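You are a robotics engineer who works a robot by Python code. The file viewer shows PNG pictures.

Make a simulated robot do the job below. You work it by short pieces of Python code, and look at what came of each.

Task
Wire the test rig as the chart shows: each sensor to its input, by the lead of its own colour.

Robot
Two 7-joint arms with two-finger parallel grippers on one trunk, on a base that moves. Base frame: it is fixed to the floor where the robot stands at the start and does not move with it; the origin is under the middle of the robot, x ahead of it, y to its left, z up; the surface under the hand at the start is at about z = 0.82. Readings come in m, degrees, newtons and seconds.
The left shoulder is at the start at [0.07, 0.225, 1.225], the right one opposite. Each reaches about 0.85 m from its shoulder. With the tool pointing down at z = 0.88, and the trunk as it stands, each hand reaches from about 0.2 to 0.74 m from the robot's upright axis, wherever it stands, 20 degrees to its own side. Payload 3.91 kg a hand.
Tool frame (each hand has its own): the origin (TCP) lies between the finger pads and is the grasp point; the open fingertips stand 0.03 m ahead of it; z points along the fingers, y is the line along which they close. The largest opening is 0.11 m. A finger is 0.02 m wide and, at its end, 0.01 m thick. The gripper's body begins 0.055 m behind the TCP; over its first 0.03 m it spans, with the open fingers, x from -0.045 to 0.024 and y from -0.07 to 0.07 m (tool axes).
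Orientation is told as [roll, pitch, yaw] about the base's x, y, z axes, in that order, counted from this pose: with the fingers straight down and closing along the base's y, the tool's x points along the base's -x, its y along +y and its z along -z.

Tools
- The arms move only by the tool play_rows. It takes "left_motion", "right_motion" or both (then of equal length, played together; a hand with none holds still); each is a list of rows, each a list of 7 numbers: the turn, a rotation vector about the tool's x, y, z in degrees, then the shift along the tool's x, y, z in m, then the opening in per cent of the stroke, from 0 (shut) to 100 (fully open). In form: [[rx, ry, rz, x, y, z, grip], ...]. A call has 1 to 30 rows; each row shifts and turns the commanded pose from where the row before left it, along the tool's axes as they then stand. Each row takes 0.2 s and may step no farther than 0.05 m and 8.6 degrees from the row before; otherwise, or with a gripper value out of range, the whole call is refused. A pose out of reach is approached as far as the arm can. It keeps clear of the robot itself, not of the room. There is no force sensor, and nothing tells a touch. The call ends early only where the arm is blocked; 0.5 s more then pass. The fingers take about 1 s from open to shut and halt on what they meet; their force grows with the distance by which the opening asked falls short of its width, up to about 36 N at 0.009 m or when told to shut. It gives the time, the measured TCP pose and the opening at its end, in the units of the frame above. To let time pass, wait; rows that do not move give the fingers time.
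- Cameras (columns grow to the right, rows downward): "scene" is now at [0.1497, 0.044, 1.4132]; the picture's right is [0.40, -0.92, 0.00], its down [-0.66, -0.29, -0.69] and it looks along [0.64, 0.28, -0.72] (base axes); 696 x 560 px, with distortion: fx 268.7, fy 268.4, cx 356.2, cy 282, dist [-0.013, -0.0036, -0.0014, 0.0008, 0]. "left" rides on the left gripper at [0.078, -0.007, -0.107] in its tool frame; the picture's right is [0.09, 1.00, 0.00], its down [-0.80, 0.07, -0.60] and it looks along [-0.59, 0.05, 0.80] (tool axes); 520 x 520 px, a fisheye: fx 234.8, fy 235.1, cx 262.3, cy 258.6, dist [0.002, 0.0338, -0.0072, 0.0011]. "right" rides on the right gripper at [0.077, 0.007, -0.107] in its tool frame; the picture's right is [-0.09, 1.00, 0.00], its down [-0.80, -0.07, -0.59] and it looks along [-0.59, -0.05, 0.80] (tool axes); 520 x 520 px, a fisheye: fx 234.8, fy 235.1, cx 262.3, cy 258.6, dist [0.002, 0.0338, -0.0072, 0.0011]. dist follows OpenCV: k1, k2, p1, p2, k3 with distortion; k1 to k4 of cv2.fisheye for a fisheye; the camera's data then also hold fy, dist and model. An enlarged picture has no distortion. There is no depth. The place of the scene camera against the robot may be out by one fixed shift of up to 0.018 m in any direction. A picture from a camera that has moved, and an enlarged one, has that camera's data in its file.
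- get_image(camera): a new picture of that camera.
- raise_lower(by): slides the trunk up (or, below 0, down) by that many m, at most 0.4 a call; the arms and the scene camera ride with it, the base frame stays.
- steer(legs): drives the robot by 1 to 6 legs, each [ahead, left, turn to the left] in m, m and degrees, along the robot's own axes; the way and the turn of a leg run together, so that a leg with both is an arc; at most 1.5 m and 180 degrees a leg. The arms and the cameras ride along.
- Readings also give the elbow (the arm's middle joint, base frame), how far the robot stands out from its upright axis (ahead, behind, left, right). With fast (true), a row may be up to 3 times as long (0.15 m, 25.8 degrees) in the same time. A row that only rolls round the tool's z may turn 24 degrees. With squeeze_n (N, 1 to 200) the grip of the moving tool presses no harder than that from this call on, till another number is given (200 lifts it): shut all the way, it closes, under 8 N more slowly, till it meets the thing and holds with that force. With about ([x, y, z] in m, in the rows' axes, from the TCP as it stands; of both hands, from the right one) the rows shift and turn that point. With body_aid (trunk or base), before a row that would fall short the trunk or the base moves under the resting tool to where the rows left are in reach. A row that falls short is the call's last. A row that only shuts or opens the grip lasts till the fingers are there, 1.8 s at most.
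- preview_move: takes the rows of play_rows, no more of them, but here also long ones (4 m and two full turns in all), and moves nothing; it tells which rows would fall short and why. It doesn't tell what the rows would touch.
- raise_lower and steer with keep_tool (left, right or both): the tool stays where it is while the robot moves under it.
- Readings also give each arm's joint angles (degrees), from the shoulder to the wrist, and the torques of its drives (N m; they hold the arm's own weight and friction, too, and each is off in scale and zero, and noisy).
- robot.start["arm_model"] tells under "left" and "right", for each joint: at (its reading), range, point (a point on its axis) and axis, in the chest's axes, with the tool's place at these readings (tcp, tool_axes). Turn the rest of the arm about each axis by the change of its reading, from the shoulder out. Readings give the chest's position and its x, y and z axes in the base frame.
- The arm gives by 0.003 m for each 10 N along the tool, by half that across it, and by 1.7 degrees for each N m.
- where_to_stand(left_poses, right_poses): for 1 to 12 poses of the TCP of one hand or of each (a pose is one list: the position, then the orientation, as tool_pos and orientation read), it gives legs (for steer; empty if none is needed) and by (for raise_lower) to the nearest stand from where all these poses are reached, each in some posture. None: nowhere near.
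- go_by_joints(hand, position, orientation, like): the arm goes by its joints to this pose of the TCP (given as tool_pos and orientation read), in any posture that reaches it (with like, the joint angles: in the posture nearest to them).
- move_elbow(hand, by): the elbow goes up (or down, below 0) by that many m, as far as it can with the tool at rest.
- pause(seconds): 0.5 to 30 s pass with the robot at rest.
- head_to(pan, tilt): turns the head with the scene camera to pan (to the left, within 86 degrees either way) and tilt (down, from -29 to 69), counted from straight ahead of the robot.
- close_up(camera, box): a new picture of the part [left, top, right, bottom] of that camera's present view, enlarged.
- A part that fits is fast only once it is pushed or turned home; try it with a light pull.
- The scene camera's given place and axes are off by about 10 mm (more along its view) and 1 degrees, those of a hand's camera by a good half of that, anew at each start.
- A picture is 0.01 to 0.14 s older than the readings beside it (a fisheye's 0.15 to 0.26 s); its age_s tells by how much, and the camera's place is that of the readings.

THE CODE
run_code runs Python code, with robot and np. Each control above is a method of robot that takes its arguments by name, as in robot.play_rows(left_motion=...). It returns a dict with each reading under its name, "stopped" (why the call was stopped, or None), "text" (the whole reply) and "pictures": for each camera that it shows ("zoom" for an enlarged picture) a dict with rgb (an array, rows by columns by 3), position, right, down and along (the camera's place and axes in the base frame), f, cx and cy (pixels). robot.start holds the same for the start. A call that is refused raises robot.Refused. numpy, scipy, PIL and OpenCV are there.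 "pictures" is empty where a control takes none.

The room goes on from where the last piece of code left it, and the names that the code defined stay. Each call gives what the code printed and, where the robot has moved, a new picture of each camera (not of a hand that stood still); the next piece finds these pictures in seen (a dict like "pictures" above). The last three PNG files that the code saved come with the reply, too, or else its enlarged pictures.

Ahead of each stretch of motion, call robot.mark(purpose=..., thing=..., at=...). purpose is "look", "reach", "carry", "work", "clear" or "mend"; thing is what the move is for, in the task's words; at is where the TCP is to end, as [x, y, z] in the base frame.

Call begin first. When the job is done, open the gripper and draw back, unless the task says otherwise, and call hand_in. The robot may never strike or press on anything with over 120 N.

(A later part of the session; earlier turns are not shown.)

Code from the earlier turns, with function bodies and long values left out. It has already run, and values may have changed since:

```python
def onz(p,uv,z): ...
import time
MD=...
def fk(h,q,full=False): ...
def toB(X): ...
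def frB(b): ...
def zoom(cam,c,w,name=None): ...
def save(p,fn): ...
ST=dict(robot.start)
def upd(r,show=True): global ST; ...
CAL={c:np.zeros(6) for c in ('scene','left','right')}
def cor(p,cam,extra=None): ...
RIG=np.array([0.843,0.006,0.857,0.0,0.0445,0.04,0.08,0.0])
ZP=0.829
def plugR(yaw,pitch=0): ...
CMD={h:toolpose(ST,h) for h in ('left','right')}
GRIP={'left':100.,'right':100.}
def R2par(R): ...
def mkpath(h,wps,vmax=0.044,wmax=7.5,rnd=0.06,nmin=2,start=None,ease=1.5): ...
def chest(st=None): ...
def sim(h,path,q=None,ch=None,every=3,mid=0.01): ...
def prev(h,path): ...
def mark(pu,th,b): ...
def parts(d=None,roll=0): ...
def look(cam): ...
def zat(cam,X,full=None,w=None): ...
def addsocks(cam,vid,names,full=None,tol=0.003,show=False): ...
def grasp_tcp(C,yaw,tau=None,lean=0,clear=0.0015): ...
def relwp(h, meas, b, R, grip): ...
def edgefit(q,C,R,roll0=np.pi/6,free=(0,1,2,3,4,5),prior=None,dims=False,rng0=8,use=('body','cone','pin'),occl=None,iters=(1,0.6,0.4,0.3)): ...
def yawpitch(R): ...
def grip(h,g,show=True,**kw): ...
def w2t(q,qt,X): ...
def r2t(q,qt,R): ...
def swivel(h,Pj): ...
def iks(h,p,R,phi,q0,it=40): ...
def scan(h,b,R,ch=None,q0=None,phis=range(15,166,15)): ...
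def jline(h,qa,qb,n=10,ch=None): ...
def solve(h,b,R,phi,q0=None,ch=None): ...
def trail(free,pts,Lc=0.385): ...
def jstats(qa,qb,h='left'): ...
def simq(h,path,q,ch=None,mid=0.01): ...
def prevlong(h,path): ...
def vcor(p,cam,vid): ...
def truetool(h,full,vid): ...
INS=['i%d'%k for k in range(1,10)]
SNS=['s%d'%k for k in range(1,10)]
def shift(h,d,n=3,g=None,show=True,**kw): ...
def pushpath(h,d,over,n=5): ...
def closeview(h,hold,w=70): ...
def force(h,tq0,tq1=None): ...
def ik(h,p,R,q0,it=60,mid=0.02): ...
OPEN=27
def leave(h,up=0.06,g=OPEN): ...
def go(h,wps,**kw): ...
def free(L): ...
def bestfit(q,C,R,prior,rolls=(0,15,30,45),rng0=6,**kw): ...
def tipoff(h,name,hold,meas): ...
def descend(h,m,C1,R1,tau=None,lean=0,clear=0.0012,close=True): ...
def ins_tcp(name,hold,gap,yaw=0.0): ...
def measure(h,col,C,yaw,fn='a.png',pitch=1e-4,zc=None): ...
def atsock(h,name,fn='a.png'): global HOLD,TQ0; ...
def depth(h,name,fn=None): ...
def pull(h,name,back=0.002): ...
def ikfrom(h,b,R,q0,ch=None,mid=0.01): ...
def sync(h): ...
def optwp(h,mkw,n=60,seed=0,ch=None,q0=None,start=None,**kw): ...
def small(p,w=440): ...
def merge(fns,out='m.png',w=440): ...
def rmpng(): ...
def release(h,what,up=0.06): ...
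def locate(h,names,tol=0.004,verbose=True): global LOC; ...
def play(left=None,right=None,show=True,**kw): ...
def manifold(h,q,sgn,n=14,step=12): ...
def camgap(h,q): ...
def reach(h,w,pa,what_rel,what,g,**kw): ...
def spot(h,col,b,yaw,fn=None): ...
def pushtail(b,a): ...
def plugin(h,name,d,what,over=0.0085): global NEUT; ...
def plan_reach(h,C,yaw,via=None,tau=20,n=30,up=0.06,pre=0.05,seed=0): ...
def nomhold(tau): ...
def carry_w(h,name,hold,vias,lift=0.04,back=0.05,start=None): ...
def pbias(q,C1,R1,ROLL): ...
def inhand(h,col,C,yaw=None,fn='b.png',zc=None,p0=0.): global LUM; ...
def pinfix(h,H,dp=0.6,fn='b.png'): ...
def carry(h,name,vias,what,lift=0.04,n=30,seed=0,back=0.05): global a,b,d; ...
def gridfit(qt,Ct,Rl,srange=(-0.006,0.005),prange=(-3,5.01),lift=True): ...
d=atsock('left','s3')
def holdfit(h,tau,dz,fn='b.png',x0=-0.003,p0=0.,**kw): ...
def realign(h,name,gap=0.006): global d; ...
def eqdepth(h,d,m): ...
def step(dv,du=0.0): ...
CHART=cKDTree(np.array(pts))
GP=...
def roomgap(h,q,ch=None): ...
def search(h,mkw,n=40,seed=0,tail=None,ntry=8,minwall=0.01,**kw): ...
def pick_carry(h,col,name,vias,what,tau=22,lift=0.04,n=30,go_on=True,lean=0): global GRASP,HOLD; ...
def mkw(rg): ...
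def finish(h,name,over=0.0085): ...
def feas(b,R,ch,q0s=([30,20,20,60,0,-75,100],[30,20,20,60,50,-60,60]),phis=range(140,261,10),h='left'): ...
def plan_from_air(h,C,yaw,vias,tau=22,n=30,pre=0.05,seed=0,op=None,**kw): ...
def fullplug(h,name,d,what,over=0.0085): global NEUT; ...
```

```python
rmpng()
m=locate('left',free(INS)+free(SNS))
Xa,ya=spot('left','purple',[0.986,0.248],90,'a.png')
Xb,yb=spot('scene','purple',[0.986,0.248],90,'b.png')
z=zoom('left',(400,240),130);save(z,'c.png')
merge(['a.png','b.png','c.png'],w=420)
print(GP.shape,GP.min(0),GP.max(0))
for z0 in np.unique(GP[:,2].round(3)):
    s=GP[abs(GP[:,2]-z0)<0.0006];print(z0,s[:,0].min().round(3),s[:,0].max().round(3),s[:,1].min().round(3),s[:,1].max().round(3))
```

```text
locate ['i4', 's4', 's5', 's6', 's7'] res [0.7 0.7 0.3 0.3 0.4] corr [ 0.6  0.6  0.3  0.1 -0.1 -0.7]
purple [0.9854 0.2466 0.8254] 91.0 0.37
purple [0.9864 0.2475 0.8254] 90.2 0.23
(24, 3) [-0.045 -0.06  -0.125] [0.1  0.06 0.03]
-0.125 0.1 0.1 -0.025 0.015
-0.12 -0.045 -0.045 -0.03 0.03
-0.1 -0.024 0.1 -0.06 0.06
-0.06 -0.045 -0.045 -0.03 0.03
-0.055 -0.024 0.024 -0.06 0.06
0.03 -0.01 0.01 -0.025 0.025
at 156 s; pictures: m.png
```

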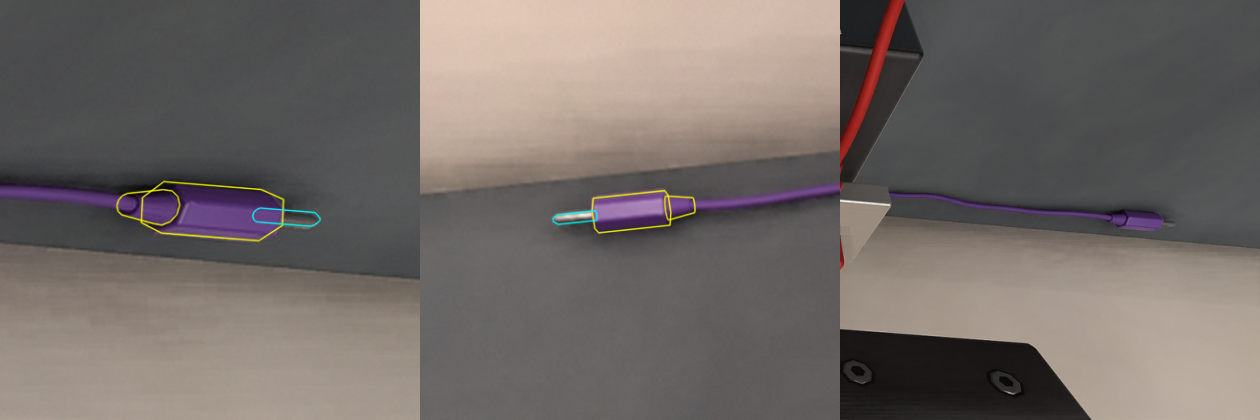

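```python
XP=(Xa+Xb)/2;PB=toB(XP);c0,Rc0=chest()
def sweep_pose(psi,tau,w,back=0.003,marg=0.003):
    g,R=grasp_tcp(XP,psi,tau);Rb=np.array([toB(R[:,k]) for k in range(3)]).T
    dd=np.array([np.cos(np.radians(psi)),np.sin(np.radians(psi)),0]);y=Rb[:,1]
    g=g-dd*back
    # shift along +y till the far finger's inner rear edge (at plug axis height) clears the plug
    zt=0.03-0.0052/np.cos(np.radians(tau))
    cor_=g+Rb@[0.01,-w/2,zt]
    s=(cor_[0]-(PB[0]+0.0064+marg))/(-y[0]);g=g+y*s
    pts=np.array([[x,-w/2-t,z] for x in(-.01,.01) for t,z in((0.01,0.03),(0.018,0.01),(0.018,-0.055))]+[[x,-0.06,z] for x in(-.024,.024) for z in(-.055,-.1)]+[[-.045,-.03,-.06]])
    uu=(g+pts@Rb.T)[:,0]
    return g,R,uu[:6].max(),uu[6:].max(),s
for psi,tau,w in [(90,22,0.10),(75,22,0.095),(75,28,0.09),(65,25,0.08),(60,28,0.07),(50,28,0.06)]:
    g,R,uf,uh,s=sweep_pose(psi,tau,w);print(psi,tau,w,g,'finger',round(uf,4),'housing',round(uh,4),'sweep',round(s,3))
    for z in (1.15,1.2,1.25,1.3):
        ch=(c0+[0,0,z-c0[2]],Rc0);wr=frB(g)-0.186*R[:,2];S=ch[0]+Rc0@fk('left',np.array(ST['left_joint angles']),True)[2][1]
        f=feas(g,R,ch,q0s=([45,25,10,30,20,-85,90],),phis=range(130,221,15))
        print('   z',z,'dist',round(np.linalg.norm(wr-S),3),[(x[0],x[2]) for x in f], max(f,key=lambda x:x[2]) if f else '')
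```

```text
90 22 0.1 [0.9453 0.2303 0.8524] finger 1.0133 housing 1.0053 sweep 0.041
   z 1.15 dist 0.648 [(130, 17), (145, 21), (160, 19), (175, 22), (190, 16), (205, 12), (220, 9)] (175, [56, 44, 0, 24, 27, -93, 74], 22, np.float64(0.122), [0.59, 0.19, 1.05])
   z 1.2 dist 0.659 [(130, 11), (145, 14), (160, 16), (175, 13), (190, 10), (205, 8), (220, 7)] (160, [55, 44, 3, 18, 2, -86, 98], 16, np.float64(0.147), [0.59, 0.2, 1.09])
   z 1.25 dist 0.674 [] 
   z 1.3 dist 0.692 [] 
75 22 0.095 [0.9494 0.2395 0.8524] finger 1.0161 housing 1.0078 sweep 0.033
   z 1.15 dist 0.633 [(130, 24), (145, 24), (160, 21), (175, 25), (190, 22), (205, 17), (220, 13)] (175, [50, 43, 5, 31, 39, -90, 49], 25, np.float64(0.101), [0.59, 0.2, 1.03])
   z 1.2 dist 0.645 [(130, 21), (145, 28), (160, 28), (175, 25), (190, 19), (205, 15), (220, 11)] (145, [44, 47, 10, 30, -22, -85, 105], 28, np.float64(0.153), [0.58, 0.23, 1.07])
   z 1.25 dist 0.66 [(130, 11), (145, 14), (160, 15), (175, 13), (190, 10), (205, 8), (220, 7)] (160, [50, 43, 6, 17, 2, -75, 85], 15, np.float64(0.143), [0.59, 0.2, 1.12])
   z 1.3 dist 0.679 [] 
75 28 0.09 [0.9512 0.2361 0.8521] finger 1.0155 housing 1.0079 sweep 0.031
   z 1.15 dist 0.634 [(130, 27), (145, 22), (160, 23), (175, 26), (190, 19), (205, 15), (220, 12)] (130, [52, 51, 0, 29, -42, -88, 125], 27, np.float64(0.163), [0.59, 0.23, 1.05])
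   z 1.2 dist 0.646 [(130, 23), (145, 29), (160, 28), (175, 22), (190, 17), (205, 13), (220, 10)] (145, [43, 46, 3, 32, -11, -86, 100], 29, np.float64(0.148), [0.58, 0.22, 1.06])
   z 1.25 dist 0.662 [(130, 8), (145, 10), (160, 9), (175, 8), (190, 7), (205, 6)] (145, [53, 43, -5, 12, -2, -73, 94], 10, np.float64(0.151), [0.59, 0.19, 1.13])
   z 1.3 dist 0.681 [] 
65 25 0.08 [0.9585 0.2397 0.8523] finger 1.0167 housing 1.0123 sweep 0.022
   z 1.15 dist 0.628 [(130, 28), (145, 26), (160, 25), (175, 30), (190, 24), (205, 19), (220, 15)] (175, [48, 42, 6, 34, 42, -85, 37], 30, np.float64(0.095), [0.58, 0.2, 1.02])
   z 1.2 dist 0.64 [(130, 26), (145, 33), (160, 32), (175, 28), (190, 21), (205, 17), (220, 13)] (145, [40, 47, 9, 35, -19, -82, 95], 33, np.float64(0.147), [0.58, 0.24, 1.06])
   z 1.25 dist 0.656 [(130, 17), (145, 21), (160, 21), (175, 18), (190, 14), (205, 11), (220, 9)] (145, [45, 45, 4, 23, -9, -73, 88], 21, np.float64(0.147), [0.58, 0.22, 1.11])
   z 1.3 dist 0.675 [] 
60 28 0.07 [0.9637 0.2372 0.8521] finger 1.0164 housing 1.0134 sweep 0.014
   z 1.15 dist 0.625 [(130, 33), (145, 28), (160, 28), (175, 33), (190, 26), (205, 21), (220, 17)] (130, [46, 53, 2, 35, -46, -82, 115], 33, np.float64(0.161), [0.59, 0.25, 1.04])
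   z 1.2 dist 0.637 [(130, 30), (145, 34), (160, 34), (175, 29), (190, 23), (205, 18), (220, 14)] (145, [37, 46, 8, 38, -14, -81, 88], 34, np.float64(0.142), [0.57, 0.24, 1.05])
   z 1.25 dist 0.653 [(130, 21), (145, 24), (160, 24), (175, 20), (190, 15), (205, 12), (220, 9)] (145, [42, 44, 3, 26, -6, -72, 84], 24, np.float64(0.144), [0.57, 0.22, 1.1])
   z 1.3 dist 0.673 [] 
50 28 0.06 [0.9707 0.2342 0.8521] finger 1.0162 housing 1.0137 sweep 0.003
   z 1.15 dist 0.619 [(130, 36), (145, 32), (160, 30), (175, 36), (190, 30), (205, 24), (220, 20)] (130, [43, 54, 3, 38, -47, -77, 108], 36, np.float64(0.159), [0.59, 0.26, 1.03])
   z 1.2 dist 0.632 [(130, 33), (145, 38), (160, 37), (175, 34), (190, 28), (205, 23), (220, 19)] (145, [34, 46, 11, 41, -16, -77, 81], 38, np.float64(0.139), [0.57, 0.25, 1.04])
   z 1.25 dist 0.648 [(130, 25), (145, 29), (160, 29), (175, 25), (190, 21), (205, 16), (220, 13)] (145, [37, 44, 7, 31, -9, -69, 77], 29, np.float64(0.14), [0.57, 0.23, 1.09])
   z 1.3 dist 0.668 []
at 156 s; pictures: none, as the robot has not moved
```

```python
PSI,TAUP,WP=86,22,0.10
gP,RP,uf,uh,s=sweep_pose(PSI,TAUP,WP);print(gP,uf,uh,s)
DZ=0.19;OPW=WP/0.0011+0.3
b0=toB(CMD['left'][0]);a0=R2par(CMD['left'][1])
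pre=gP+[-0.015,0,0.05+DZ]
def mkw(rg):
    return [(b0+[-0.006,0,0.05],(a0[0],a0[1]+rg.uniform(0,8),0),OPEN),(np.array([0.86,0.08,1.07])+rg.uniform(-.02,.02,3),(PSI*rg.uniform(.35,.65),rg.uniform(22,36),rg.uniform(-14,8)),55),(pre,(PSI,TAUP,0),OPW)]
o=search('left',mkw,30,0,tail=[(gP+[0,0,DZ+0.02],(PSI,TAUP,0),OPW),(gP+[0,0,DZ],(PSI,TAUP,0),OPW)],rnd=[0.025,0.08],minwall=0.005)
print([round(x[2]) for x in o[1]])
# the later lift, trunk back at 1.37
qg=o[2][-1];st=(frB(gP+[0,0,DZ]),RP);G0=GRIP['left'];GRIP['left']=0
b4,R4=ins_tcp('i4',nomhold(22),0.007);a4=tuple(R2par(R4))
wp=[([0.91,0.27,1.18],(60,40,-10),0),([0.80,0.24,1.23],(25,55,-5),0),([0.71,0.13,1.16],(5,50,0),0),([0.69,-0.08,0.99],(0,36,0),0),(b4+[-0.05,0,0.012],(0,26,0),0),(b4,a4,0)]
pa=mkpath('left',wp,start=st,rnd=0.06);GRIP['left']=G0
q_,e,mg,ez,Q=simq('left',pa,qg);print(e,mg,ez,min(camgap('left',x) for x in Q),np.min([roomgap('left',x) for x in Q],0),Q[::3].round())
print(trail([0.99,-0.155],[gP,gP+[0,0,DZ]]+[w[0] for w in wp]))
```

```text
[0.9454 0.2331 0.8524] 1.0141693142441974 1.0053957506341482 0.039397186799240334
path 15 rows, margin 13 camgap 0.094 elbow z 1.13 chart,wall [0.135 0.02 ] q end [  45.   45.    2.   40.   34. -101.   66.] [[0.0, 25.0, 0.0], [41.0, 25.0, -12.0], [86, 22, 0]]
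[5, 21, 32, 37, 42, 47, 52, 58, 63, 69, 75, 80, 86, 90, 91]
8.247938490794978e-16 9.996435897954797 1.1021233315352528 0.07517708226037775 [0.0914 0.022 ] [[  50.   43.    4.   28.   29.  -90.   69.]
 [  25.   50.    5.   64.   42. -101.   52.]
 [   1.   54.   17.   93.   46. -102.   40.]
 [ -19.   49.   30.  116.   48.  -97.   28.]
 [ -28.   44.   23.  133.   48.  -92.   24.]
 [ -17.   51.   -3.  128.   44.  -91.   38.]
 [   4.   41.  -23.  111.   36.  -89.   46.]
 [  16.   20.  -21.   83.   27.  -78.   43.]
 [  37.   10.   -7.   41.   12.  -63.   41.]]
(array([0.862, 0.192]), -38)
at 156 s; pictures: scene
```

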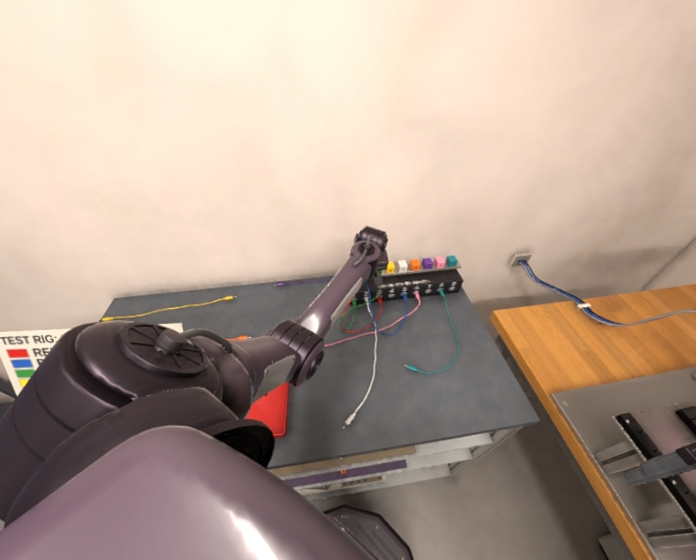

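```python
print({k:toB(v) for k,v in ST.items() if 'elbow' in k or 'tool_pos' in k})
print(toB(c0+fk('right',np.array(ST['right_joint angles']),True)[2]@Rc0.T).round(2))
release('left','blue plug in the blue sensor',0.05)
mark('reach','purple lead, plug by the wall',gP)
play(left=[(p,R,max(float(OPEN),g_)) for p,R,g_ in o[1]])
```

```text
{'left_tool_pos': array([ 0.862 , -0.0628,  0.9575]), 'left_elbow': array([0.4894, 0.1376, 1.1384]), 'right_tool_pos': array([ 0.177 , -0.2277,  1.2566]), 'right_elbow': array([-0.1136, -0.2957,  1.5536])}
[[ 0.02 -0.03  1.37]
 [-0.04 -0.07  1.37]
 [-0.07 -0.14  1.42]
 [-0.12 -0.3   1.55]
 [ 0.14 -0.19  1.5 ]
 [ 0.17 -0.23  1.45]
 [ 0.17 -0.23  1.39]]
t 161.3 stopped None
  left B [0.9316 0.2348 1.0939] ori [  0.     -21.9     86.0154] w 0.1001 q [43.1, 45.6, 3.3, 43.0, 34.1, -103.0, 65.4] elb [0.5787 0.2261 1.2323]
  robot B [0.0953 0.1279] -50.9 chest z 1.3704
   left meas-cmd mm [1.2 1.7 1.5]
at 161 s; pictures: scene, left
```

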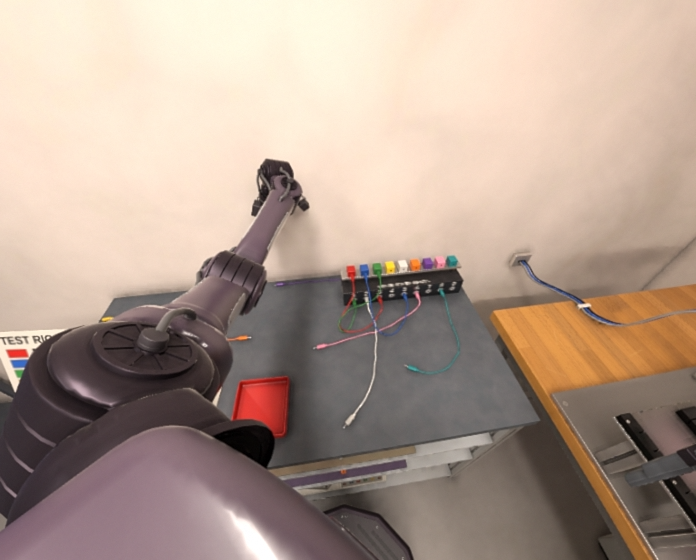

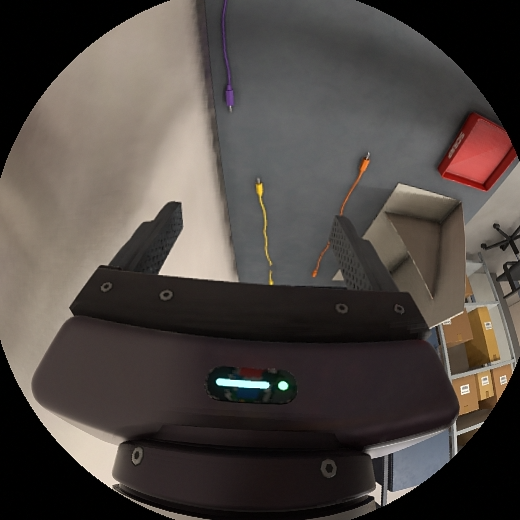

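```python
rmpng();time.sleep(0.5);m=locate('left',[]);HIGH=cor(LOC['full'],'left',CAL['left']+LOC['x'])
for nm,px in [('yR',(259,188)),('yL',(271,282)),('oR',(364,164)),('oL',(316,272)),('pu',(229,97))]: print(nm,toB(onz(HIGH,px,ZP)))
XY,yY=spot('left','yellow',[0.942,0.43],-82,'b.png');XO,yO=spot('left','orange',[0.76,0.354],-92,'c.png')
r=upd(robot.raise_lower(by=-DZ));sync('left');sync('right')
time.sleep(0.6);m,C1,R1,ROLL,q=measure('left','purple',XP,90.5);merge(['a.png','b.png','c.png'],w=400)
```

```text
locate [] res None corr [-0.  -0.  -0.  -0.9  0.8  0.6]
yR [0.9424 0.427  0.8254]
yL [0.9014 0.827  0.8254]
oR [0.7579 0.35   0.8254]
oL [0.7673 0.746  0.8254]
pu [0.9863 0.2475 0.8254]
yellow [0.9414 0.4281 0.8254] -85.1 0.5
orange [0.758  0.3511 0.8254] -89.5 0.8
t 164.2 stopped None
  left B [0.9305 0.2349 0.9049] ori [ -0.1    -21.9     86.0154] w 0.1001 q [42.8, 45.7, 3.8, 43.6, 32.8, -103.2, 66.5] elb [0.5781 0.2251 1.0383]
  robot B [0.0953 0.1279] -50.9 chest z 1.1792
locate [] res None corr [-0.  -0.  -0.  -0.4  0.6 -0.2]
plug [0.9864 0.2491 0.8254] [89.9 -0. ] roll 57 med 0.2 170 27 | free z [0.9872 0.2507 0.8233] [90.5  1.3] 0.21
tool z true/read/cam/cmd [0.9043 0.9049 0.9038 0.9043]
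at 164 s; pictures: scene, right, left, m.png
```

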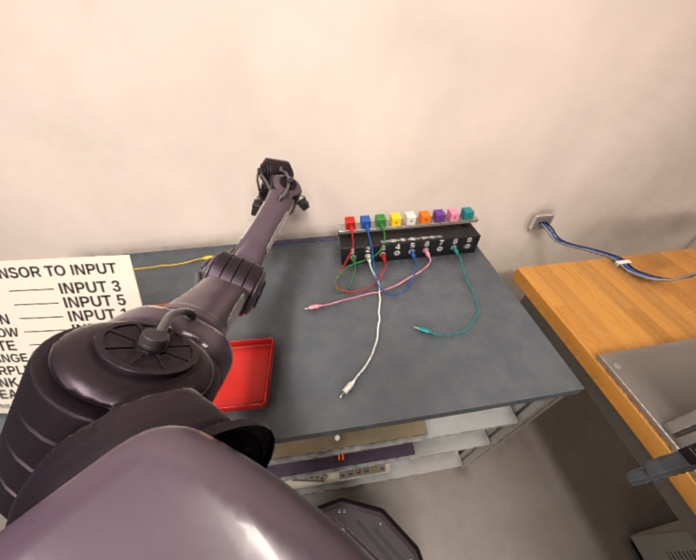

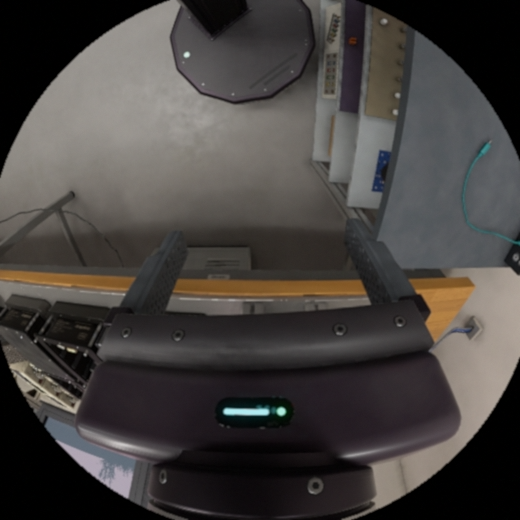

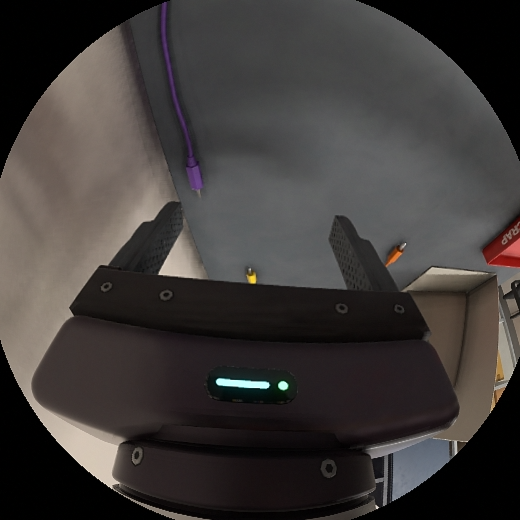

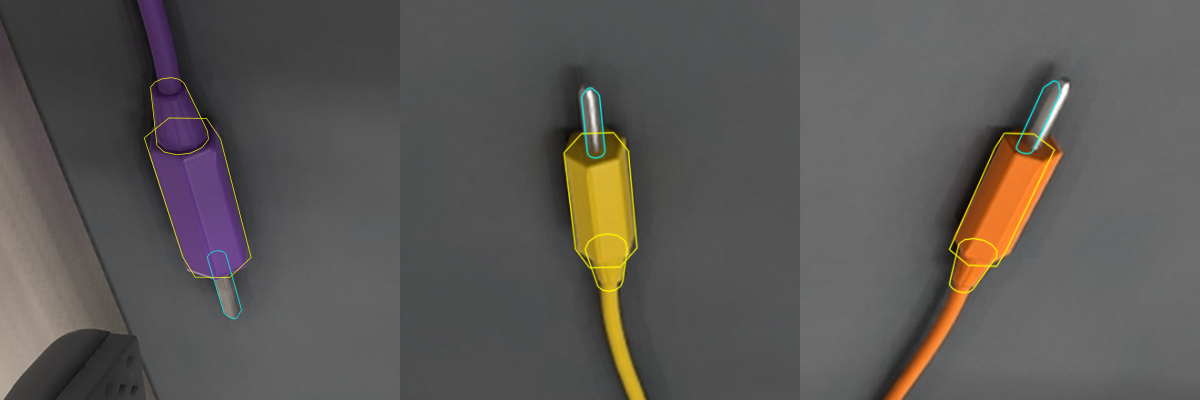

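```python
rmpng();XP=C1.copy();PB=toB(XP)
gP,RP,uf,uh,s=sweep_pose(88,22,0.10,back=0.002,marg=0.0035);print(gP,uf,uh,s)
w=relwp('left',m,gP,RP,GRIP['left'])
pa=mkpath('left',[(np.r_[w[0][:2],w[0][2]+0.022],w[1],w[2]),w],vmax=0.02,rnd=0.01)
t=prevlong('left',pa);print(t[:200])
if 'every row' in t:
    TQ0=np.array(ST['left_joint torques']);play(left=pa);time.sleep(0.6)
    m=locate('left',[]);z=zat('left',XP,LOC['full']);save(z,'a.png');merge(['a.png'],w=500);print(toB(m[0]),R2par(m[1]))
```

```text
[0.9463 0.2347 0.8524] 1.0147397932603053 1.006347899340246 0.0395396759972656
every row is in reach
t 165.8 stopped None
  left B [0.9478 0.2345 0.8527] ori [  0.2    -22.3     87.5154] w 0.1001 q [53.4, 42.9, 2.8, 23.1, 25.3, -89.0, 74.5] elb [0.5888 0.1931 1.0656]
  robot B [0.0953 0.1279] -50.9 chest z 1.1791
   left meas-cmd mm [ 1.5 -0.2  0.3]
locate [] res None corr [-0.  -0.  -0.  -0.1  1.2 -0.1]
[0.9478 0.234  0.8516] [87.7013 22.2577  0.2301]
at 166 s; pictures: scene, left, m.png
```

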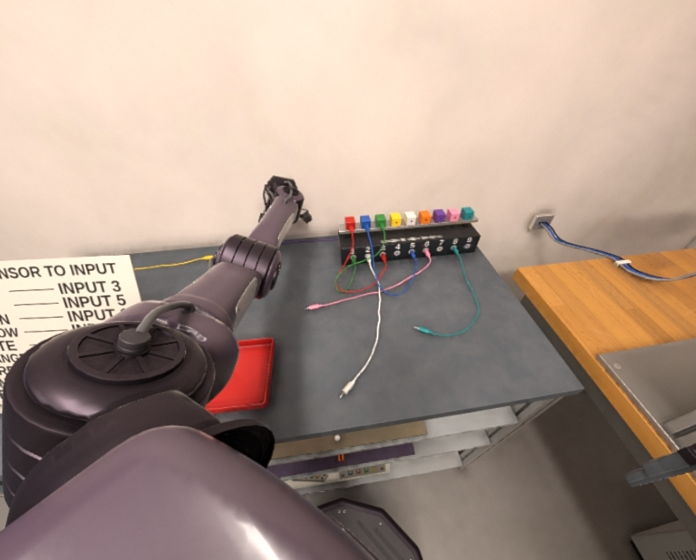

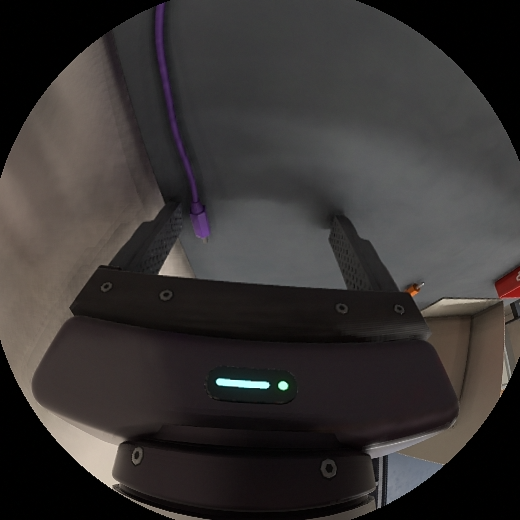

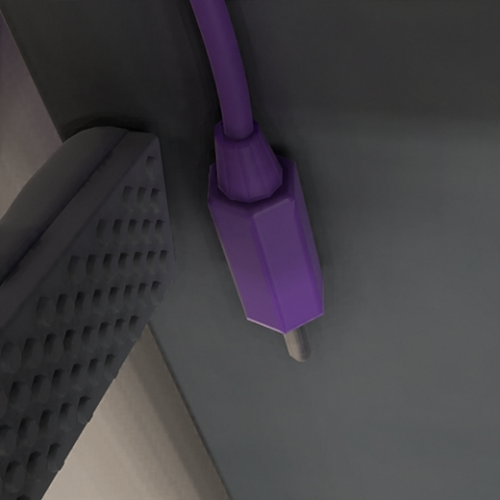

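```python
rmpng();grip('left',0);time.sleep(0.6)
mm=locate('left',[]);GRASP=(R2par(mm[1])[1],mm[0][2]-ZP);print(GRASP)
HOLD=holdfit('left',*GRASP,srange=(-0.008,0.008))
```

```text
t 167.2 stopped None
  left B [0.9475 0.235  0.8527] ori [  0.2    -22.4     87.6154] w 0.0098 q [53.6, 42.9, 2.8, 22.8, 25.2, -88.9, 74.5] elb [0.5936 0.1947 1.0658]
  robot B [0.0953 0.1279] -50.9 chest z 1.1791
locate [] res None corr [-0.  -0.  -0.  -0.1  1.2 -0.1]
(np.float64(22.244319442820654), np.float64(0.026266312251530533))
grid [(51, -1.6, 0.0, 8), (49, -2.8, 1.0, 8), (49, -1.6, -0.5, 8), (49, -1.8, -1.0, 8)]
hold centre [-0.0013 -0.      0.0288] pitch -0.1 roll 8 tip [-0.025  -0.      0.0385] 0.81 18
at 167 s; pictures: scene, left, b.png
```

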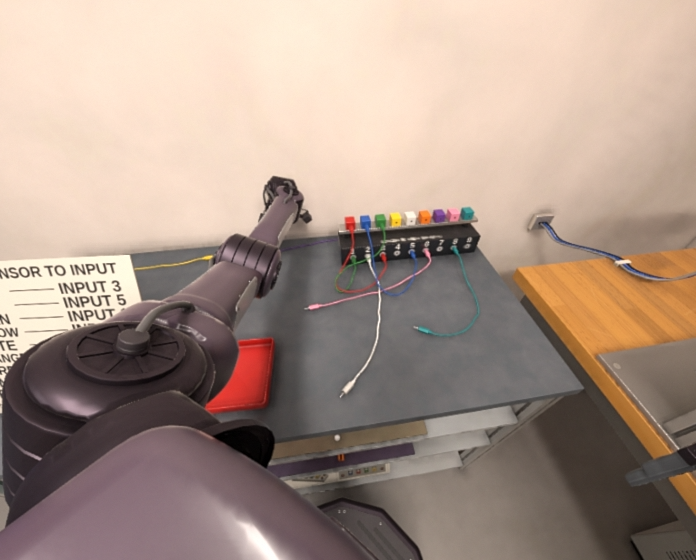

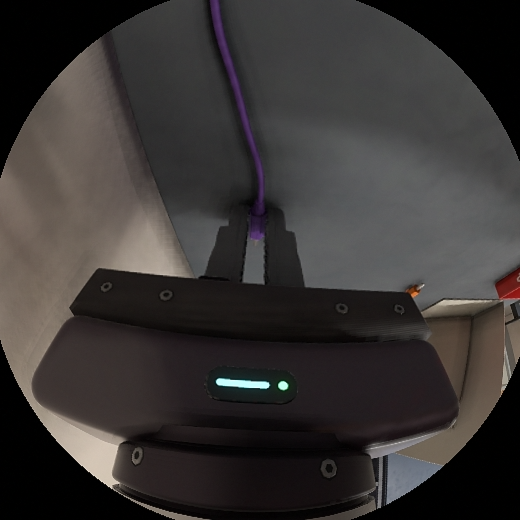

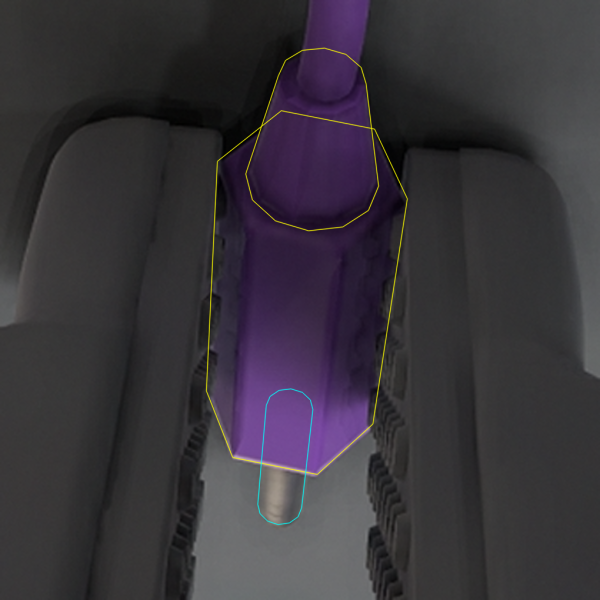

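```python
rmpng();b4,R4=ins_tcp('i4',HOLD,0.007);a4=tuple(R2par(R4))
mark('carry','purple lead, plug to input 4',b4)
r=upd(robot.raise_lower(by=DZ));sync('left');sync('right')
def mkw(rg):
    return [(np.array([0.935,0.27,1.12]),(rg.uniform(70,85),rg.uniform(26,38),rg.uniform(-12,0)),0),(np.array([0.88,0.27,1.215]),(rg.uniform(35,60),rg.uniform(42,58),rg.uniform(-15,0)),0)]
o=search('left',mkw,20,0,rnd=[0.05])
if o:
    play(left=o[1]);time.sleep(0.6);z=zoom('scene',(330,260),120);save(z,'a.png');merge(['a.png'],w=600)
```

```text
t 170.1 stopped None
  left B [0.9479 0.2339 1.04  ] ori [  0.2    -22.3     87.6154] w 0.0098 q [52.7, 42.8, 3.4, 23.8, 24.6, -89.1, 75.2] elb [0.5887 0.1956 1.2514]
  robot B [0.0953 0.1279] -50.9 chest z 1.3703
path 11 rows, margin 15 camgap 0.08 elbow z 1.2 chart,wall [0.091 0.018] q end [ -7.  53.  25.  99.  39. -95.  32.] [[73.0, 37.0, -8.0], [38.0, 52.0, -1.0]]
t 173.3 stopped None
  left B [0.878  0.2725 1.2173] ori [ -1.6    -52.2     39.1154] w 0.0098 q [-9.0, 53.5, 26.6, 100.9, 38.3, -96.0, 32.8] elb [0.5003 0.3734 1.197 ]
  robot B [0.0953 0.1279] -50.9 chest z 1.3714
   left meas-cmd mm [-2.   2.5  2.3]
at 173 s; pictures: scene, right, left, m.png
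```

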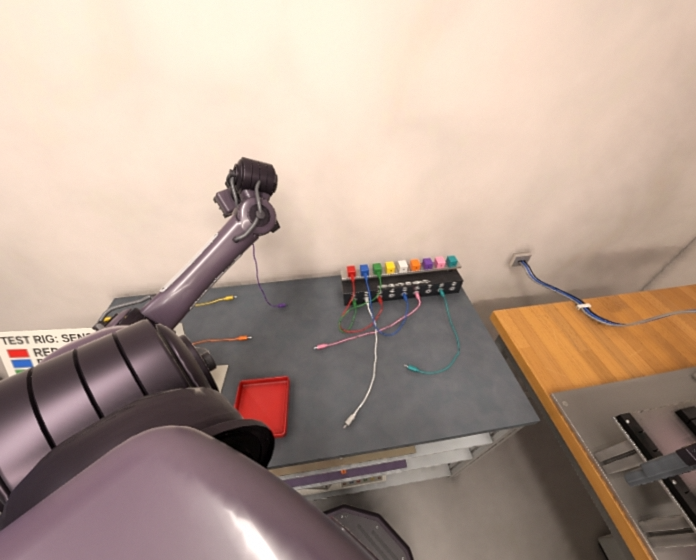

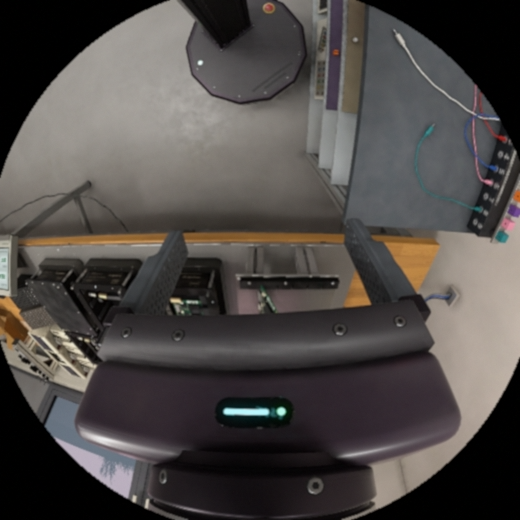

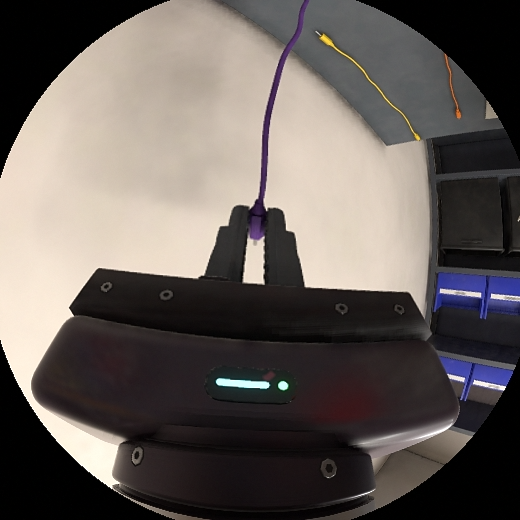

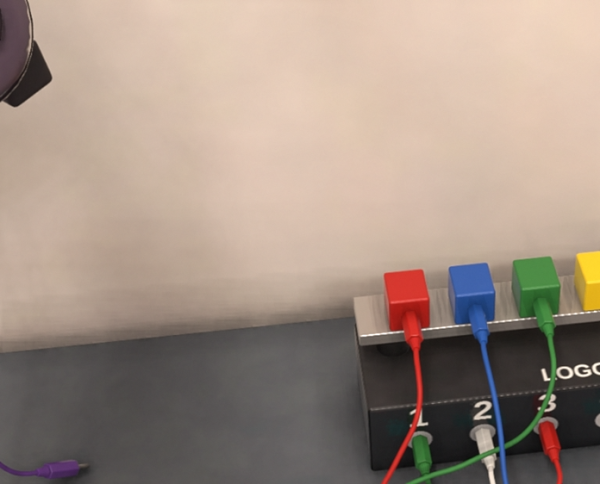

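```python
rmpng();b,a=b4,a4
def mkw(rg):
    j=lambda v:np.array(v)+rg.uniform(-.012,.012,3)
    return [(j([0.745,0.21,1.20]),(rg.uniform(5,25),rg.uniform(48,60),rg.uniform(-10,10)),0),(j([0.69,-0.09,1.02]),(rg.uniform(-8,8),rg.uniform(32,48),rg.uniform(-12,12)),0),(b+[-0.05,0,0.014],(a[0],a[1]+rg.uniform(2,10),rg.uniform(-6,6)),0),(b,a,0)]
o=search('left',mkw,30,0,tail=pushtail(b,a),rnd=[0.06,0.08,0.025])
if o:
    print(trail([0.87,0.23],[toB(p) for p,_,_ in o[1]]))
    play(left=o[1]);d=atsock('left','i4');merge(['a.png'],w=450)
```

```text
path 18 rows, margin 10 camgap 0.081 elbow z 1.11 chart,wall [0.093 0.115] q end [ 40.  12.  -9.  36.   5. -61.  48.] [[24.0, 58.0, -0.0], [7.0, 33.0, 8.0], [0.0, 27.0, -2.0], [0.0, 22.0, -0.0]]
(array([0.865, 0.219]), 75)
t 177.6 stopped None
  left B [ 0.8025 -0.1523  0.8775] ori [  0.     -22.7      0.0154] w 0.0098 q [37.8, 12.4, -9.6, 40.2, 5.0, -62.6, 48.3] elb [0.4827 0.0973 1.1524]
  robot B [0.0953 0.1279] -50.9 chest z 1.371
   left meas-cmd mm [-0.6  0.2  2.1]
locate ['i4', 'i7', 'i9', 's9'] res [0.1 0.2 0.3 0.2] corr [ 0.1 -0.3  0.1  0.5 -0.8 -0.7]
in-hand tip change mm [-0.38  0.1   0.16] 0.57 21
i4 tip-socket mm [-6.77 -1.5   2.09] axis yaw,pitch [0.03 0.29] meas-cmd [ 0.1 -1.4  1.9]
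at 178 s; pictures: scene, left, m.png
```

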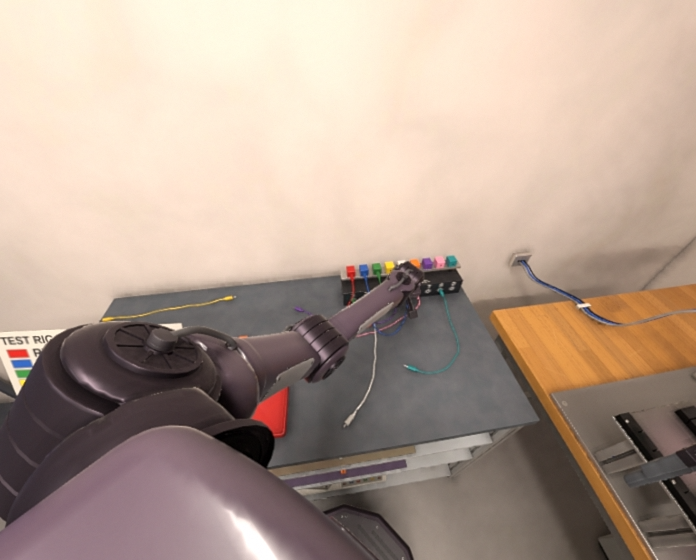

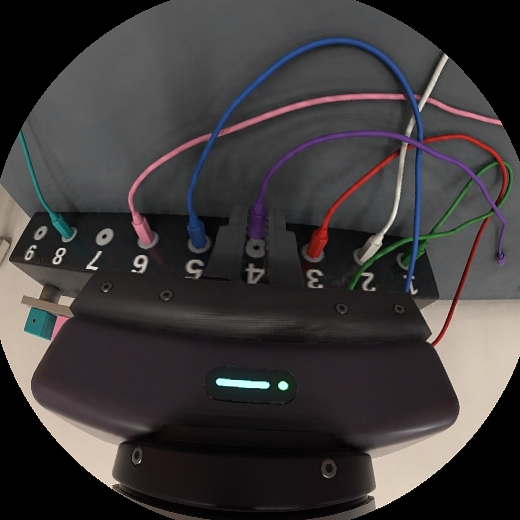

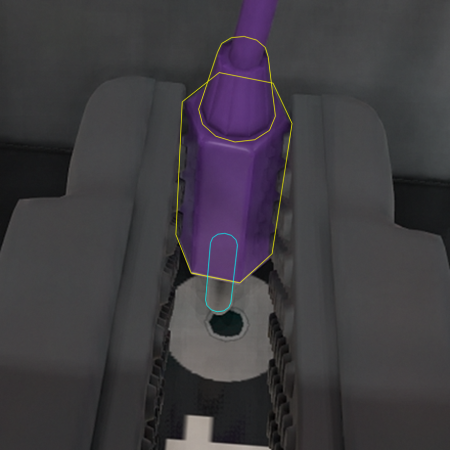

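```python
fullplug('left','i4',d,'purple plug into input 4')
```

```text
i4 tip-socket mm [3.46 0.01 0.38] axis yaw,pitch [-0.05  0.06] meas-cmd [-1.8 -1.4  2.4]
   F [ 3.3 -0.5  0.6] n 3
i4 tip-socket mm [13.91  0.12 -0.19] axis yaw,pitch [ 0.   -0.79] meas-cmd [-7.9 -1.5  2.4]
   F [15.2 -2.2 -1.3] n 3
i4 tip-socket mm [14.82 -0.22 -0.7 ] axis yaw,pitch [0.01 0.43] meas-cmd [ 2.9 -1.6  1.1]
   F [-4.4  1.2  2.1] n 3
SEATED i4 [43.0, 12.6, -9.2, 31.2, 4.0, -58.3, 47.6]
at 181 s; pictures: scene, left, m.png
```

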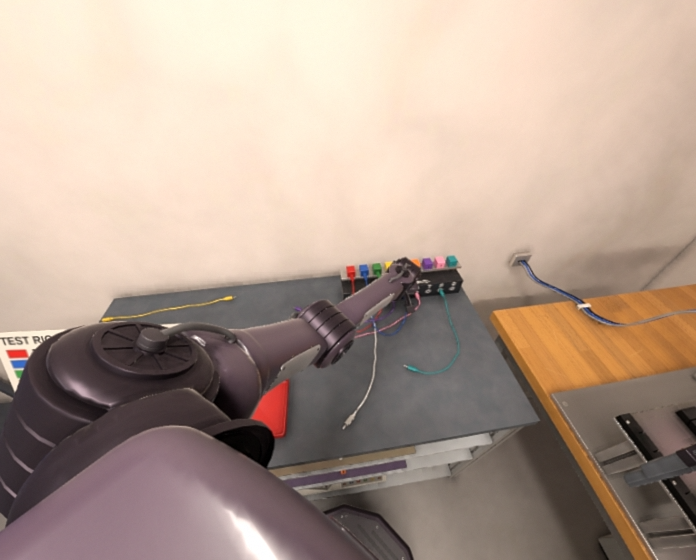

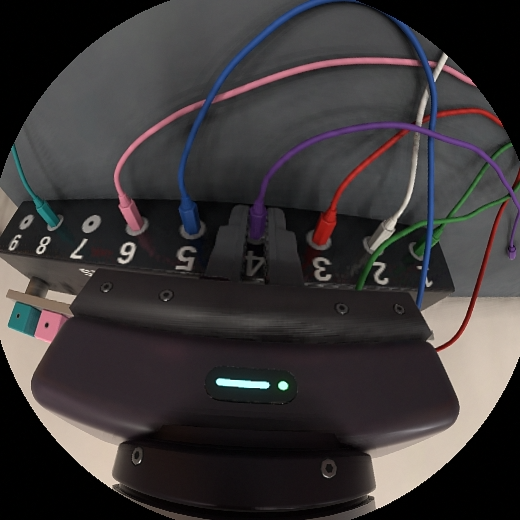

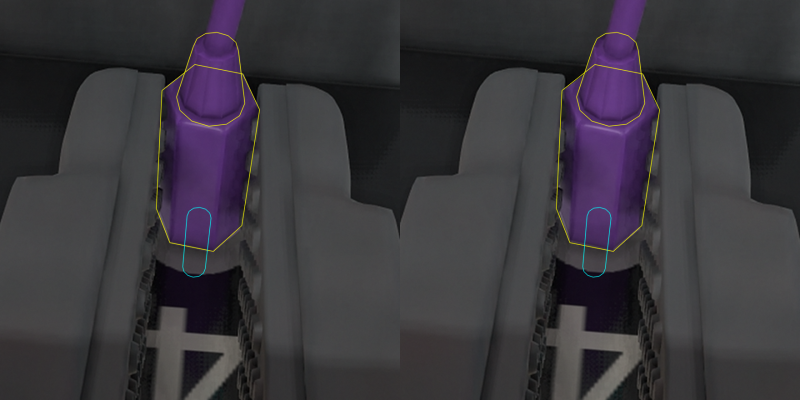

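```python
rmpng();p=cor(look('scene'),'scene');LUM=True
XW,yW=spot('scene','white',toB(onz(p,(349,420),ZP)),145,'a.png');LUM=False
XT,yT=spot('scene','teal',toB(onz(p,(414,369),ZP)),55,'b.png')
XU,yU=spot('scene','purple',toB(onz(p,(301,310),ZP)),50,'c.png')
merge(['a.png','b.png','c.png'],w=330)
c0,Rc0=chest();g,R=grasp_tcp(XW,yW,22);print(g)
for z in (1.37,1.45,1.53):
    ch=(c0+[0,0,z-c0[2]],Rc0);print('z',z)
    for x in feas(g,R,ch,q0s=([0,10,0,100,20,-50,140],[0,10,0,100,20,-50,-140],[20,50,-60,100,-20,0,-100],[20,50,-60,100,-20,0,100]),phis=range(40,221,20)): print('   ',x)
    b_,R_=ins_tcp('s5',nomhold(22),-0.015);print('  s5',[(x[0],x[2]) for x in feas(b_,R_,ch,q0s=([45,10,0,50,10,-65,40],[84,45,-98,60,-68,-15,155]),phis=range(40,221,20))])
```

```text
white [0.468  0.0458 0.8254] 128.5 0.74
teal [ 0.58   -0.1509  0.8254] 59.4 0.34
purple [0.853  0.1752 0.8254] 59.3 0.37
[0.4766 0.035  0.8524]
z 1.37
    (40, [86, 34, -143, 96, -46, 11, -31], 4, np.float64(0.174), [0.6, 0.11, 1.34])
    (60, [70, 44, -117, 92, -64, 0, -42], 20, np.float64(0.168), [0.6, 0.17, 1.28])
    (80, [49, 47, -86, 89, -79, -13, -50], 5, np.float64(0.161), [0.58, 0.21, 1.23])
  s5 []
z 1.45
    (40, [70, 29, -137, 78, -45, 10, -38], 10, np.float64(0.173), [0.57, 0.1, 1.35])
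    (60, [57, 36, -112, 75, -60, -2, -51], 24, np.float64(0.167), [0.57, 0.15, 1.31])
    (80, [41, 38, -84, 71, -72, -16, -61], 12, np.float64(0.161), [0.55, 0.19, 1.26])
    (100, [26, 35, -58, 68, -81, -32, -70], 3, np.float64(0.154), [0.51, 0.21, 1.23])
    (180, [1, 1, -12, 69, 78, -96, 113], 6, np.float64(0.152), [0.33, 0.19, 1.15])
  s5 []
z 1.53
    (40, [54, 21, -129, 54, -45, 12, -48], 18, np.float64(0.173), [0.53, 0.1, 1.35])
    (60, [43, 25, -104, 49, -58, -2, -65], 26, np.float64(0.167), [0.52, 0.13, 1.32])
    (80, [34, 25, -78, 45, -64, -18, -78], 20, np.float64(0.163), [0.5, 0.16, 1.3])
    (100, [25, 24, -55, 44, -67, -35, -90], 17, np.float64(0.161), [0.48, 0.18, 1.28])
    (120, [17, 20, -35, 44, -65, -50, -103], 19, np.float64(0.161), [0.45, 0.19, 1.26])
    (140, [10, 16, -17, 48, -59, -64, -117], 25, np.float64(0.164), [0.42, 0.2, 1.25])
    (160, [3, 9, -3, 55, -42, -76, -140], 32, np.float64(0.172), [0.37, 0.21, 1.24])
    (200, [5, -9, 8, 53, 47, -74, 131], 14, np.float64(0.172), [0.31, 0.15, 1.24])
    (220, [12, -14, 23, 47, 61, -62, 110], 9, np.float64(0.166), [0.31, 0.11, 1.25])
  s5 []
at 181 s; pictures: m.png
```

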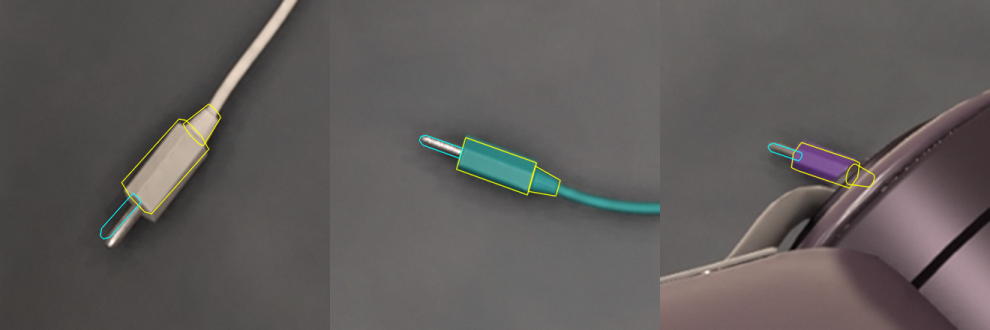

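```python
yW=137.;XW=frB([0.466,0.044,ZP])
SIDE=([84,45,-98,60,-68,-15,155],[70,44,-117,92,-64,0,-42],[60,60,-100,50,-40,0,-100],[60,60,-100,50,-40,0,100])
for z in (1.22,1.26,1.30):
    ch=(c0+[0,0,z-c0[2]],Rc0);print('z',z)
    g,R=grasp_tcp(XW,yW,22)
    print('  white',[(x[0],x[2],x[1][6]) for x in feas(g,R,ch,q0s=SIDE,phis=range(30,121,10))])
    b_,R_=ins_tcp('s5',nomhold(22),-0.022);print('  s5',[(x[0],x[2],x[1][6]) for x in feas(b_,R_,ch,q0s=SIDE,phis=range(30,121,10))])
    for dv in (0.18,0.24):
      for tau in (15,22):
        g,R=grasp_tcp(XY,-83,tau);chB=(ch[0]+frB([0,dv,0]),Rc0)
        f=feas(g,R,chB,q0s=SIDE,phis=range(0,121,15))
        print('  yellow',dv,tau,[(x[0],x[2],x[1][6],round(roomgap('left',np.array(x[1],float),chB)[0],3)) for x in f])
```

```text
z 1.22
  white [(50, 6, -21), (60, 13, -24), (70, 4, -27)]
  s5 [(60, 6, 92), (70, 8, 91), (80, 9, 91), (90, 11, 90), (100, 13, 89), (110, 15, 88), (120, 18, 86)]
  yellow 0.18 15 [(0, 3, 65, np.float64(0.001)), (120, 7, -73, np.float64(-0.035))]
  yellow 0.18 22 [(0, 11, 66, np.float64(-0.012)), (15, 10, 72, np.float64(-0.007)), (30, 5, 87, np.float64(-0.009))]
  yellow 0.24 15 [(0, 6, 60, np.float64(0.01)), (105, 6, -58, np.float64(-0.03)), (120, 8, -58, np.float64(-0.038))]
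  yellow 0.24 22 [(0, 14, 56, np.float64(-0.001)), (15, 11, 62, np.float64(0.01)), (120, 7, -64, np.float64(-0.042))]
z 1.26
  white [(50, 9, -23), (60, 16, -27), (70, 6, -30)]
  s5 [(70, 7, 85), (80, 8, 85), (90, 10, 84), (100, 12, 84), (110, 14, 82), (120, 16, 80)]
  yellow 0.18 15 []
  yellow 0.18 22 []
  yellow 0.24 15 [(0, 5, 86, np.float64(-0.002)), (15, 4, 88, np.float64(-0.002))]
  yellow 0.24 22 []
z 1.3
  white [(50, 11, -25), (60, 18, -30), (70, 9, -33)]
  s5 [(80, 7, 72), (90, 8, 72), (100, 9, 71), (110, 10, 71), (120, 12, 69)]
  yellow 0.18 15 []
  yellow 0.18 22 []
  yellow 0.24 15 []
  yellow 0.24 22 []
at 181 s; pictures: none, as the robot has not moved
```

```python
cd=CHART.data;print(cd.shape,cd.min(0),cd.max(0));
for v0 in np.arange(0.38,0.8,0.06):
    s_=cd[(cd[:,1]>=v0)&(cd[:,1]<v0+0.06)]
    if len(s_): print(round(v0,2),'top',s_[s_[:,2].argmax()].round(3),'u',s_[:,0].min().round(3),s_[:,0].max().round(3))
print(ST.get('robot stands out') or [ (k,v) for k,v in ST.items() if 'out' in k])
res=[]
for z in (1.22,1.26,1.30):
  for dv in (0.12,0.18,0.24,0.30):
    chB=(c0+frB([0,dv,z-c0[2]]),Rc0)
    for tau,lean in ((5,0),(10,0),(15,0),(10,6),(10,-6),(18,6),(18,-6)):
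        g,R=grasp_tcp(XY,-83,tau,lean)
        for x in feas(g,R,chB,q0s=([70,70,-140,30,-70,10,70],),phis=(-30,-15,0,15,30)):
            res.append((min(x[2]/200,roomgap('left',np.array(x[1],float),chB)[0]),z,dv,tau,lean,x))
res.sort(key=lambda x:-x[0])
for r_ in res[:14]: print(r_)
```

```text
(440, 3) [0.465 0.38  0.82 ] [0.665 0.8   1.095]
0.38 top [0.625 0.38  1.095] u 0.465 0.665
0.44 top [0.625 0.44  1.095] u 0.465 0.665
0.5 top [0.625 0.5   1.095] u 0.465 0.665
0.56 top [0.625 0.56  1.095] u 0.465 0.665
0.62 top [0.625 0.62  1.095] u 0.465 0.665
0.68 top [0.625 0.68  1.095] u 0.465 0.665
0.74 top [0.625 0.74  1.095] u 0.465 0.665
0.8 top [0.625 0.8   1.095] u 0.465 0.665
[('stands out', [0.718, 0.265, 0.429, 0.501]), ("left joints allow a turn about the tool's z of", [270.0, -160.0]), ("right joints allow a turn about the tool's z of", [320.0, -20.0]), ('left hand out of reach, approached as far as the arm can', "row 2 (row 2: the arm would meet the robot's body; short by 0.013 m and 0.0 degrees)")]
(np.float64(0.03691094293863218), 1.22, 0.24, 18, 6, (30, [90, 66, -139, 37, -32, 44, 55], 8, np.float64(0.173), [0.61, 0.52, 1.21]))
(0.02, 1.22, 0.3, 18, 6, (30, [92, 61, -143, 40, -29, 43, 64], 4, np.float64(0.17), [0.61, 0.55, 1.21]))
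(np.float64(0.0009035740799600359), 1.26, 0.24, 15, 0, (15, [65, 53, -143, 9, 0, 66, 88], 4, np.float64(0.147), [0.6, 0.47, 1.16]))
(np.float64(-0.006538876396247166), 1.26, 0.12, 18, 6, (15, [53, 63, -126, 9, -1, 64, 72], 7, np.float64(0.159), [0.59, 0.41, 1.16]))
at 181 s; pictures: none, as the robot has not moved
```

```python
def sols(b,R,ch,n=14,seed=0,h='left',q0=(70,70,-130,35,-50,10,70),sd=(25,15,25,10,30,30,30)):
    c,Rc=ch;lo,hi=MD[h]['rng'].T;rg=np.random.default_rng(seed);out=[]
    for i in range(n):
        q,e,Pj=ik(h,Rc.T@(frB(b)-c),Rc.T@R,np.clip(np.array(q0)+rg.normal(0,1,7)*sd,lo+3,hi-3),it=40,mid=0.01)
        if e<5e-4: out.append((round(swivel(h,Pj)),q.round().astype(int).tolist(),round(np.minimum(q-lo,hi-q).min()),round(float(roomgap(h,q,ch)[0]),3),toB(c+Rc@Pj[3]).round(2).tolist()))
    return out
res=[]
for z in (1.22,1.26,1.30):
  for dv in (0.10,0.16,0.22,0.28):
    chB=(c0+frB([0,dv,z-c0[2]]),Rc0)
    for tau in (12,20):
        g,R=grasp_tcp(XY,-83,tau,0);g=g-toB(R[:,1])*0.04
        f=sols(g,R,chB,n=10)
        if f: x=max(f,key=lambda x:min(x[2]/200,x[3]));res.append((round(min(x[2]/200,x[3]),3),z,dv,tau,x))
res.sort(key=lambda x:-x[0])
for r_ in res[:16]: print(r_)
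```

```text
(0.055, 1.3, 0.28, 12, (19, [74, 54, -132, 29, -33, 46, 62], 15, 0.055, [0.61, 0.5, 1.23]))
(0.055, 1.3, 0.28, 20, (28, [73, 60, -132, 35, -20, 47, 68], 15, 0.055, [0.61, 0.53, 1.24]))
(0.054, 1.3, 0.22, 12, (18, [71, 60, -131, 29, -31, 48, 58], 16, 0.054, [0.6, 0.47, 1.24]))
(0.052, 1.26, 0.28, 12, (28, [82, 59, -130, 36, -43, 41, 54], 17, 0.052, [0.61, 0.52, 1.23]))
(0.051, 1.26, 0.22, 12, (26, [81, 64, -130, 35, -43, 43, 49], 17, 0.051, [0.61, 0.49, 1.23]))
(0.051, 1.3, 0.22, 20, (25, [70, 64, -131, 33, -16, 51, 66], 16, 0.051, [0.6, 0.5, 1.24]))
(0.05, 1.26, 0.28, 20, (34, [82, 65, -130, 41, -33, 43, 58], 17, 0.05, [0.61, 0.55, 1.23]))
(0.047, 1.26, 0.22, 20, (31, [81, 69, -132, 39, -30, 48, 55], 15, 0.047, [0.6, 0.51, 1.23]))
(0.047, 1.3, 0.16, 12, (13, [67, 63, -133, 26, -23, 53, 60], 14, 0.047, [0.6, 0.43, 1.23]))
(0.044, 1.26, 0.16, 12, (19, [77, 67, -131, 31, -41, 48, 46], 16, 0.044, [0.6, 0.44, 1.22]))
(0.043, 1.22, 0.28, 12, (34, [90, 62, -130, 40, -52, 38, 49], 17, 0.043, [0.61, 0.53, 1.21]))
(0.041, 1.22, 0.22, 12, (32, [90, 67, -130, 38, -53, 40, 42], 17, 0.041, [0.61, 0.5, 1.21]))
(0.041, 1.26, 0.16, 20, (25, [78, 72, -135, 35, -24, 54, 56], 12, 0.041, [0.6, 0.47, 1.22]))
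(0.039, 1.22, 0.28, 20, (40, [91, 68, -130, 45, -43, 41, 52], 17, 0.039, [0.61, 0.56, 1.21]))
(0.037, 1.3, 0.16, 20, (21, [61, 66, -130, 26, -6, 57, 71], 17, 0.037, [0.59, 0.45, 1.22]))
(0.036, 1.22, 0.22, 20, (37, [90, 72, -130, 42, -45, 44, 45], 17, 0.036, [0.6, 0.52, 1.21]))
at 181 s; pictures: none, as the robot has not moved
```

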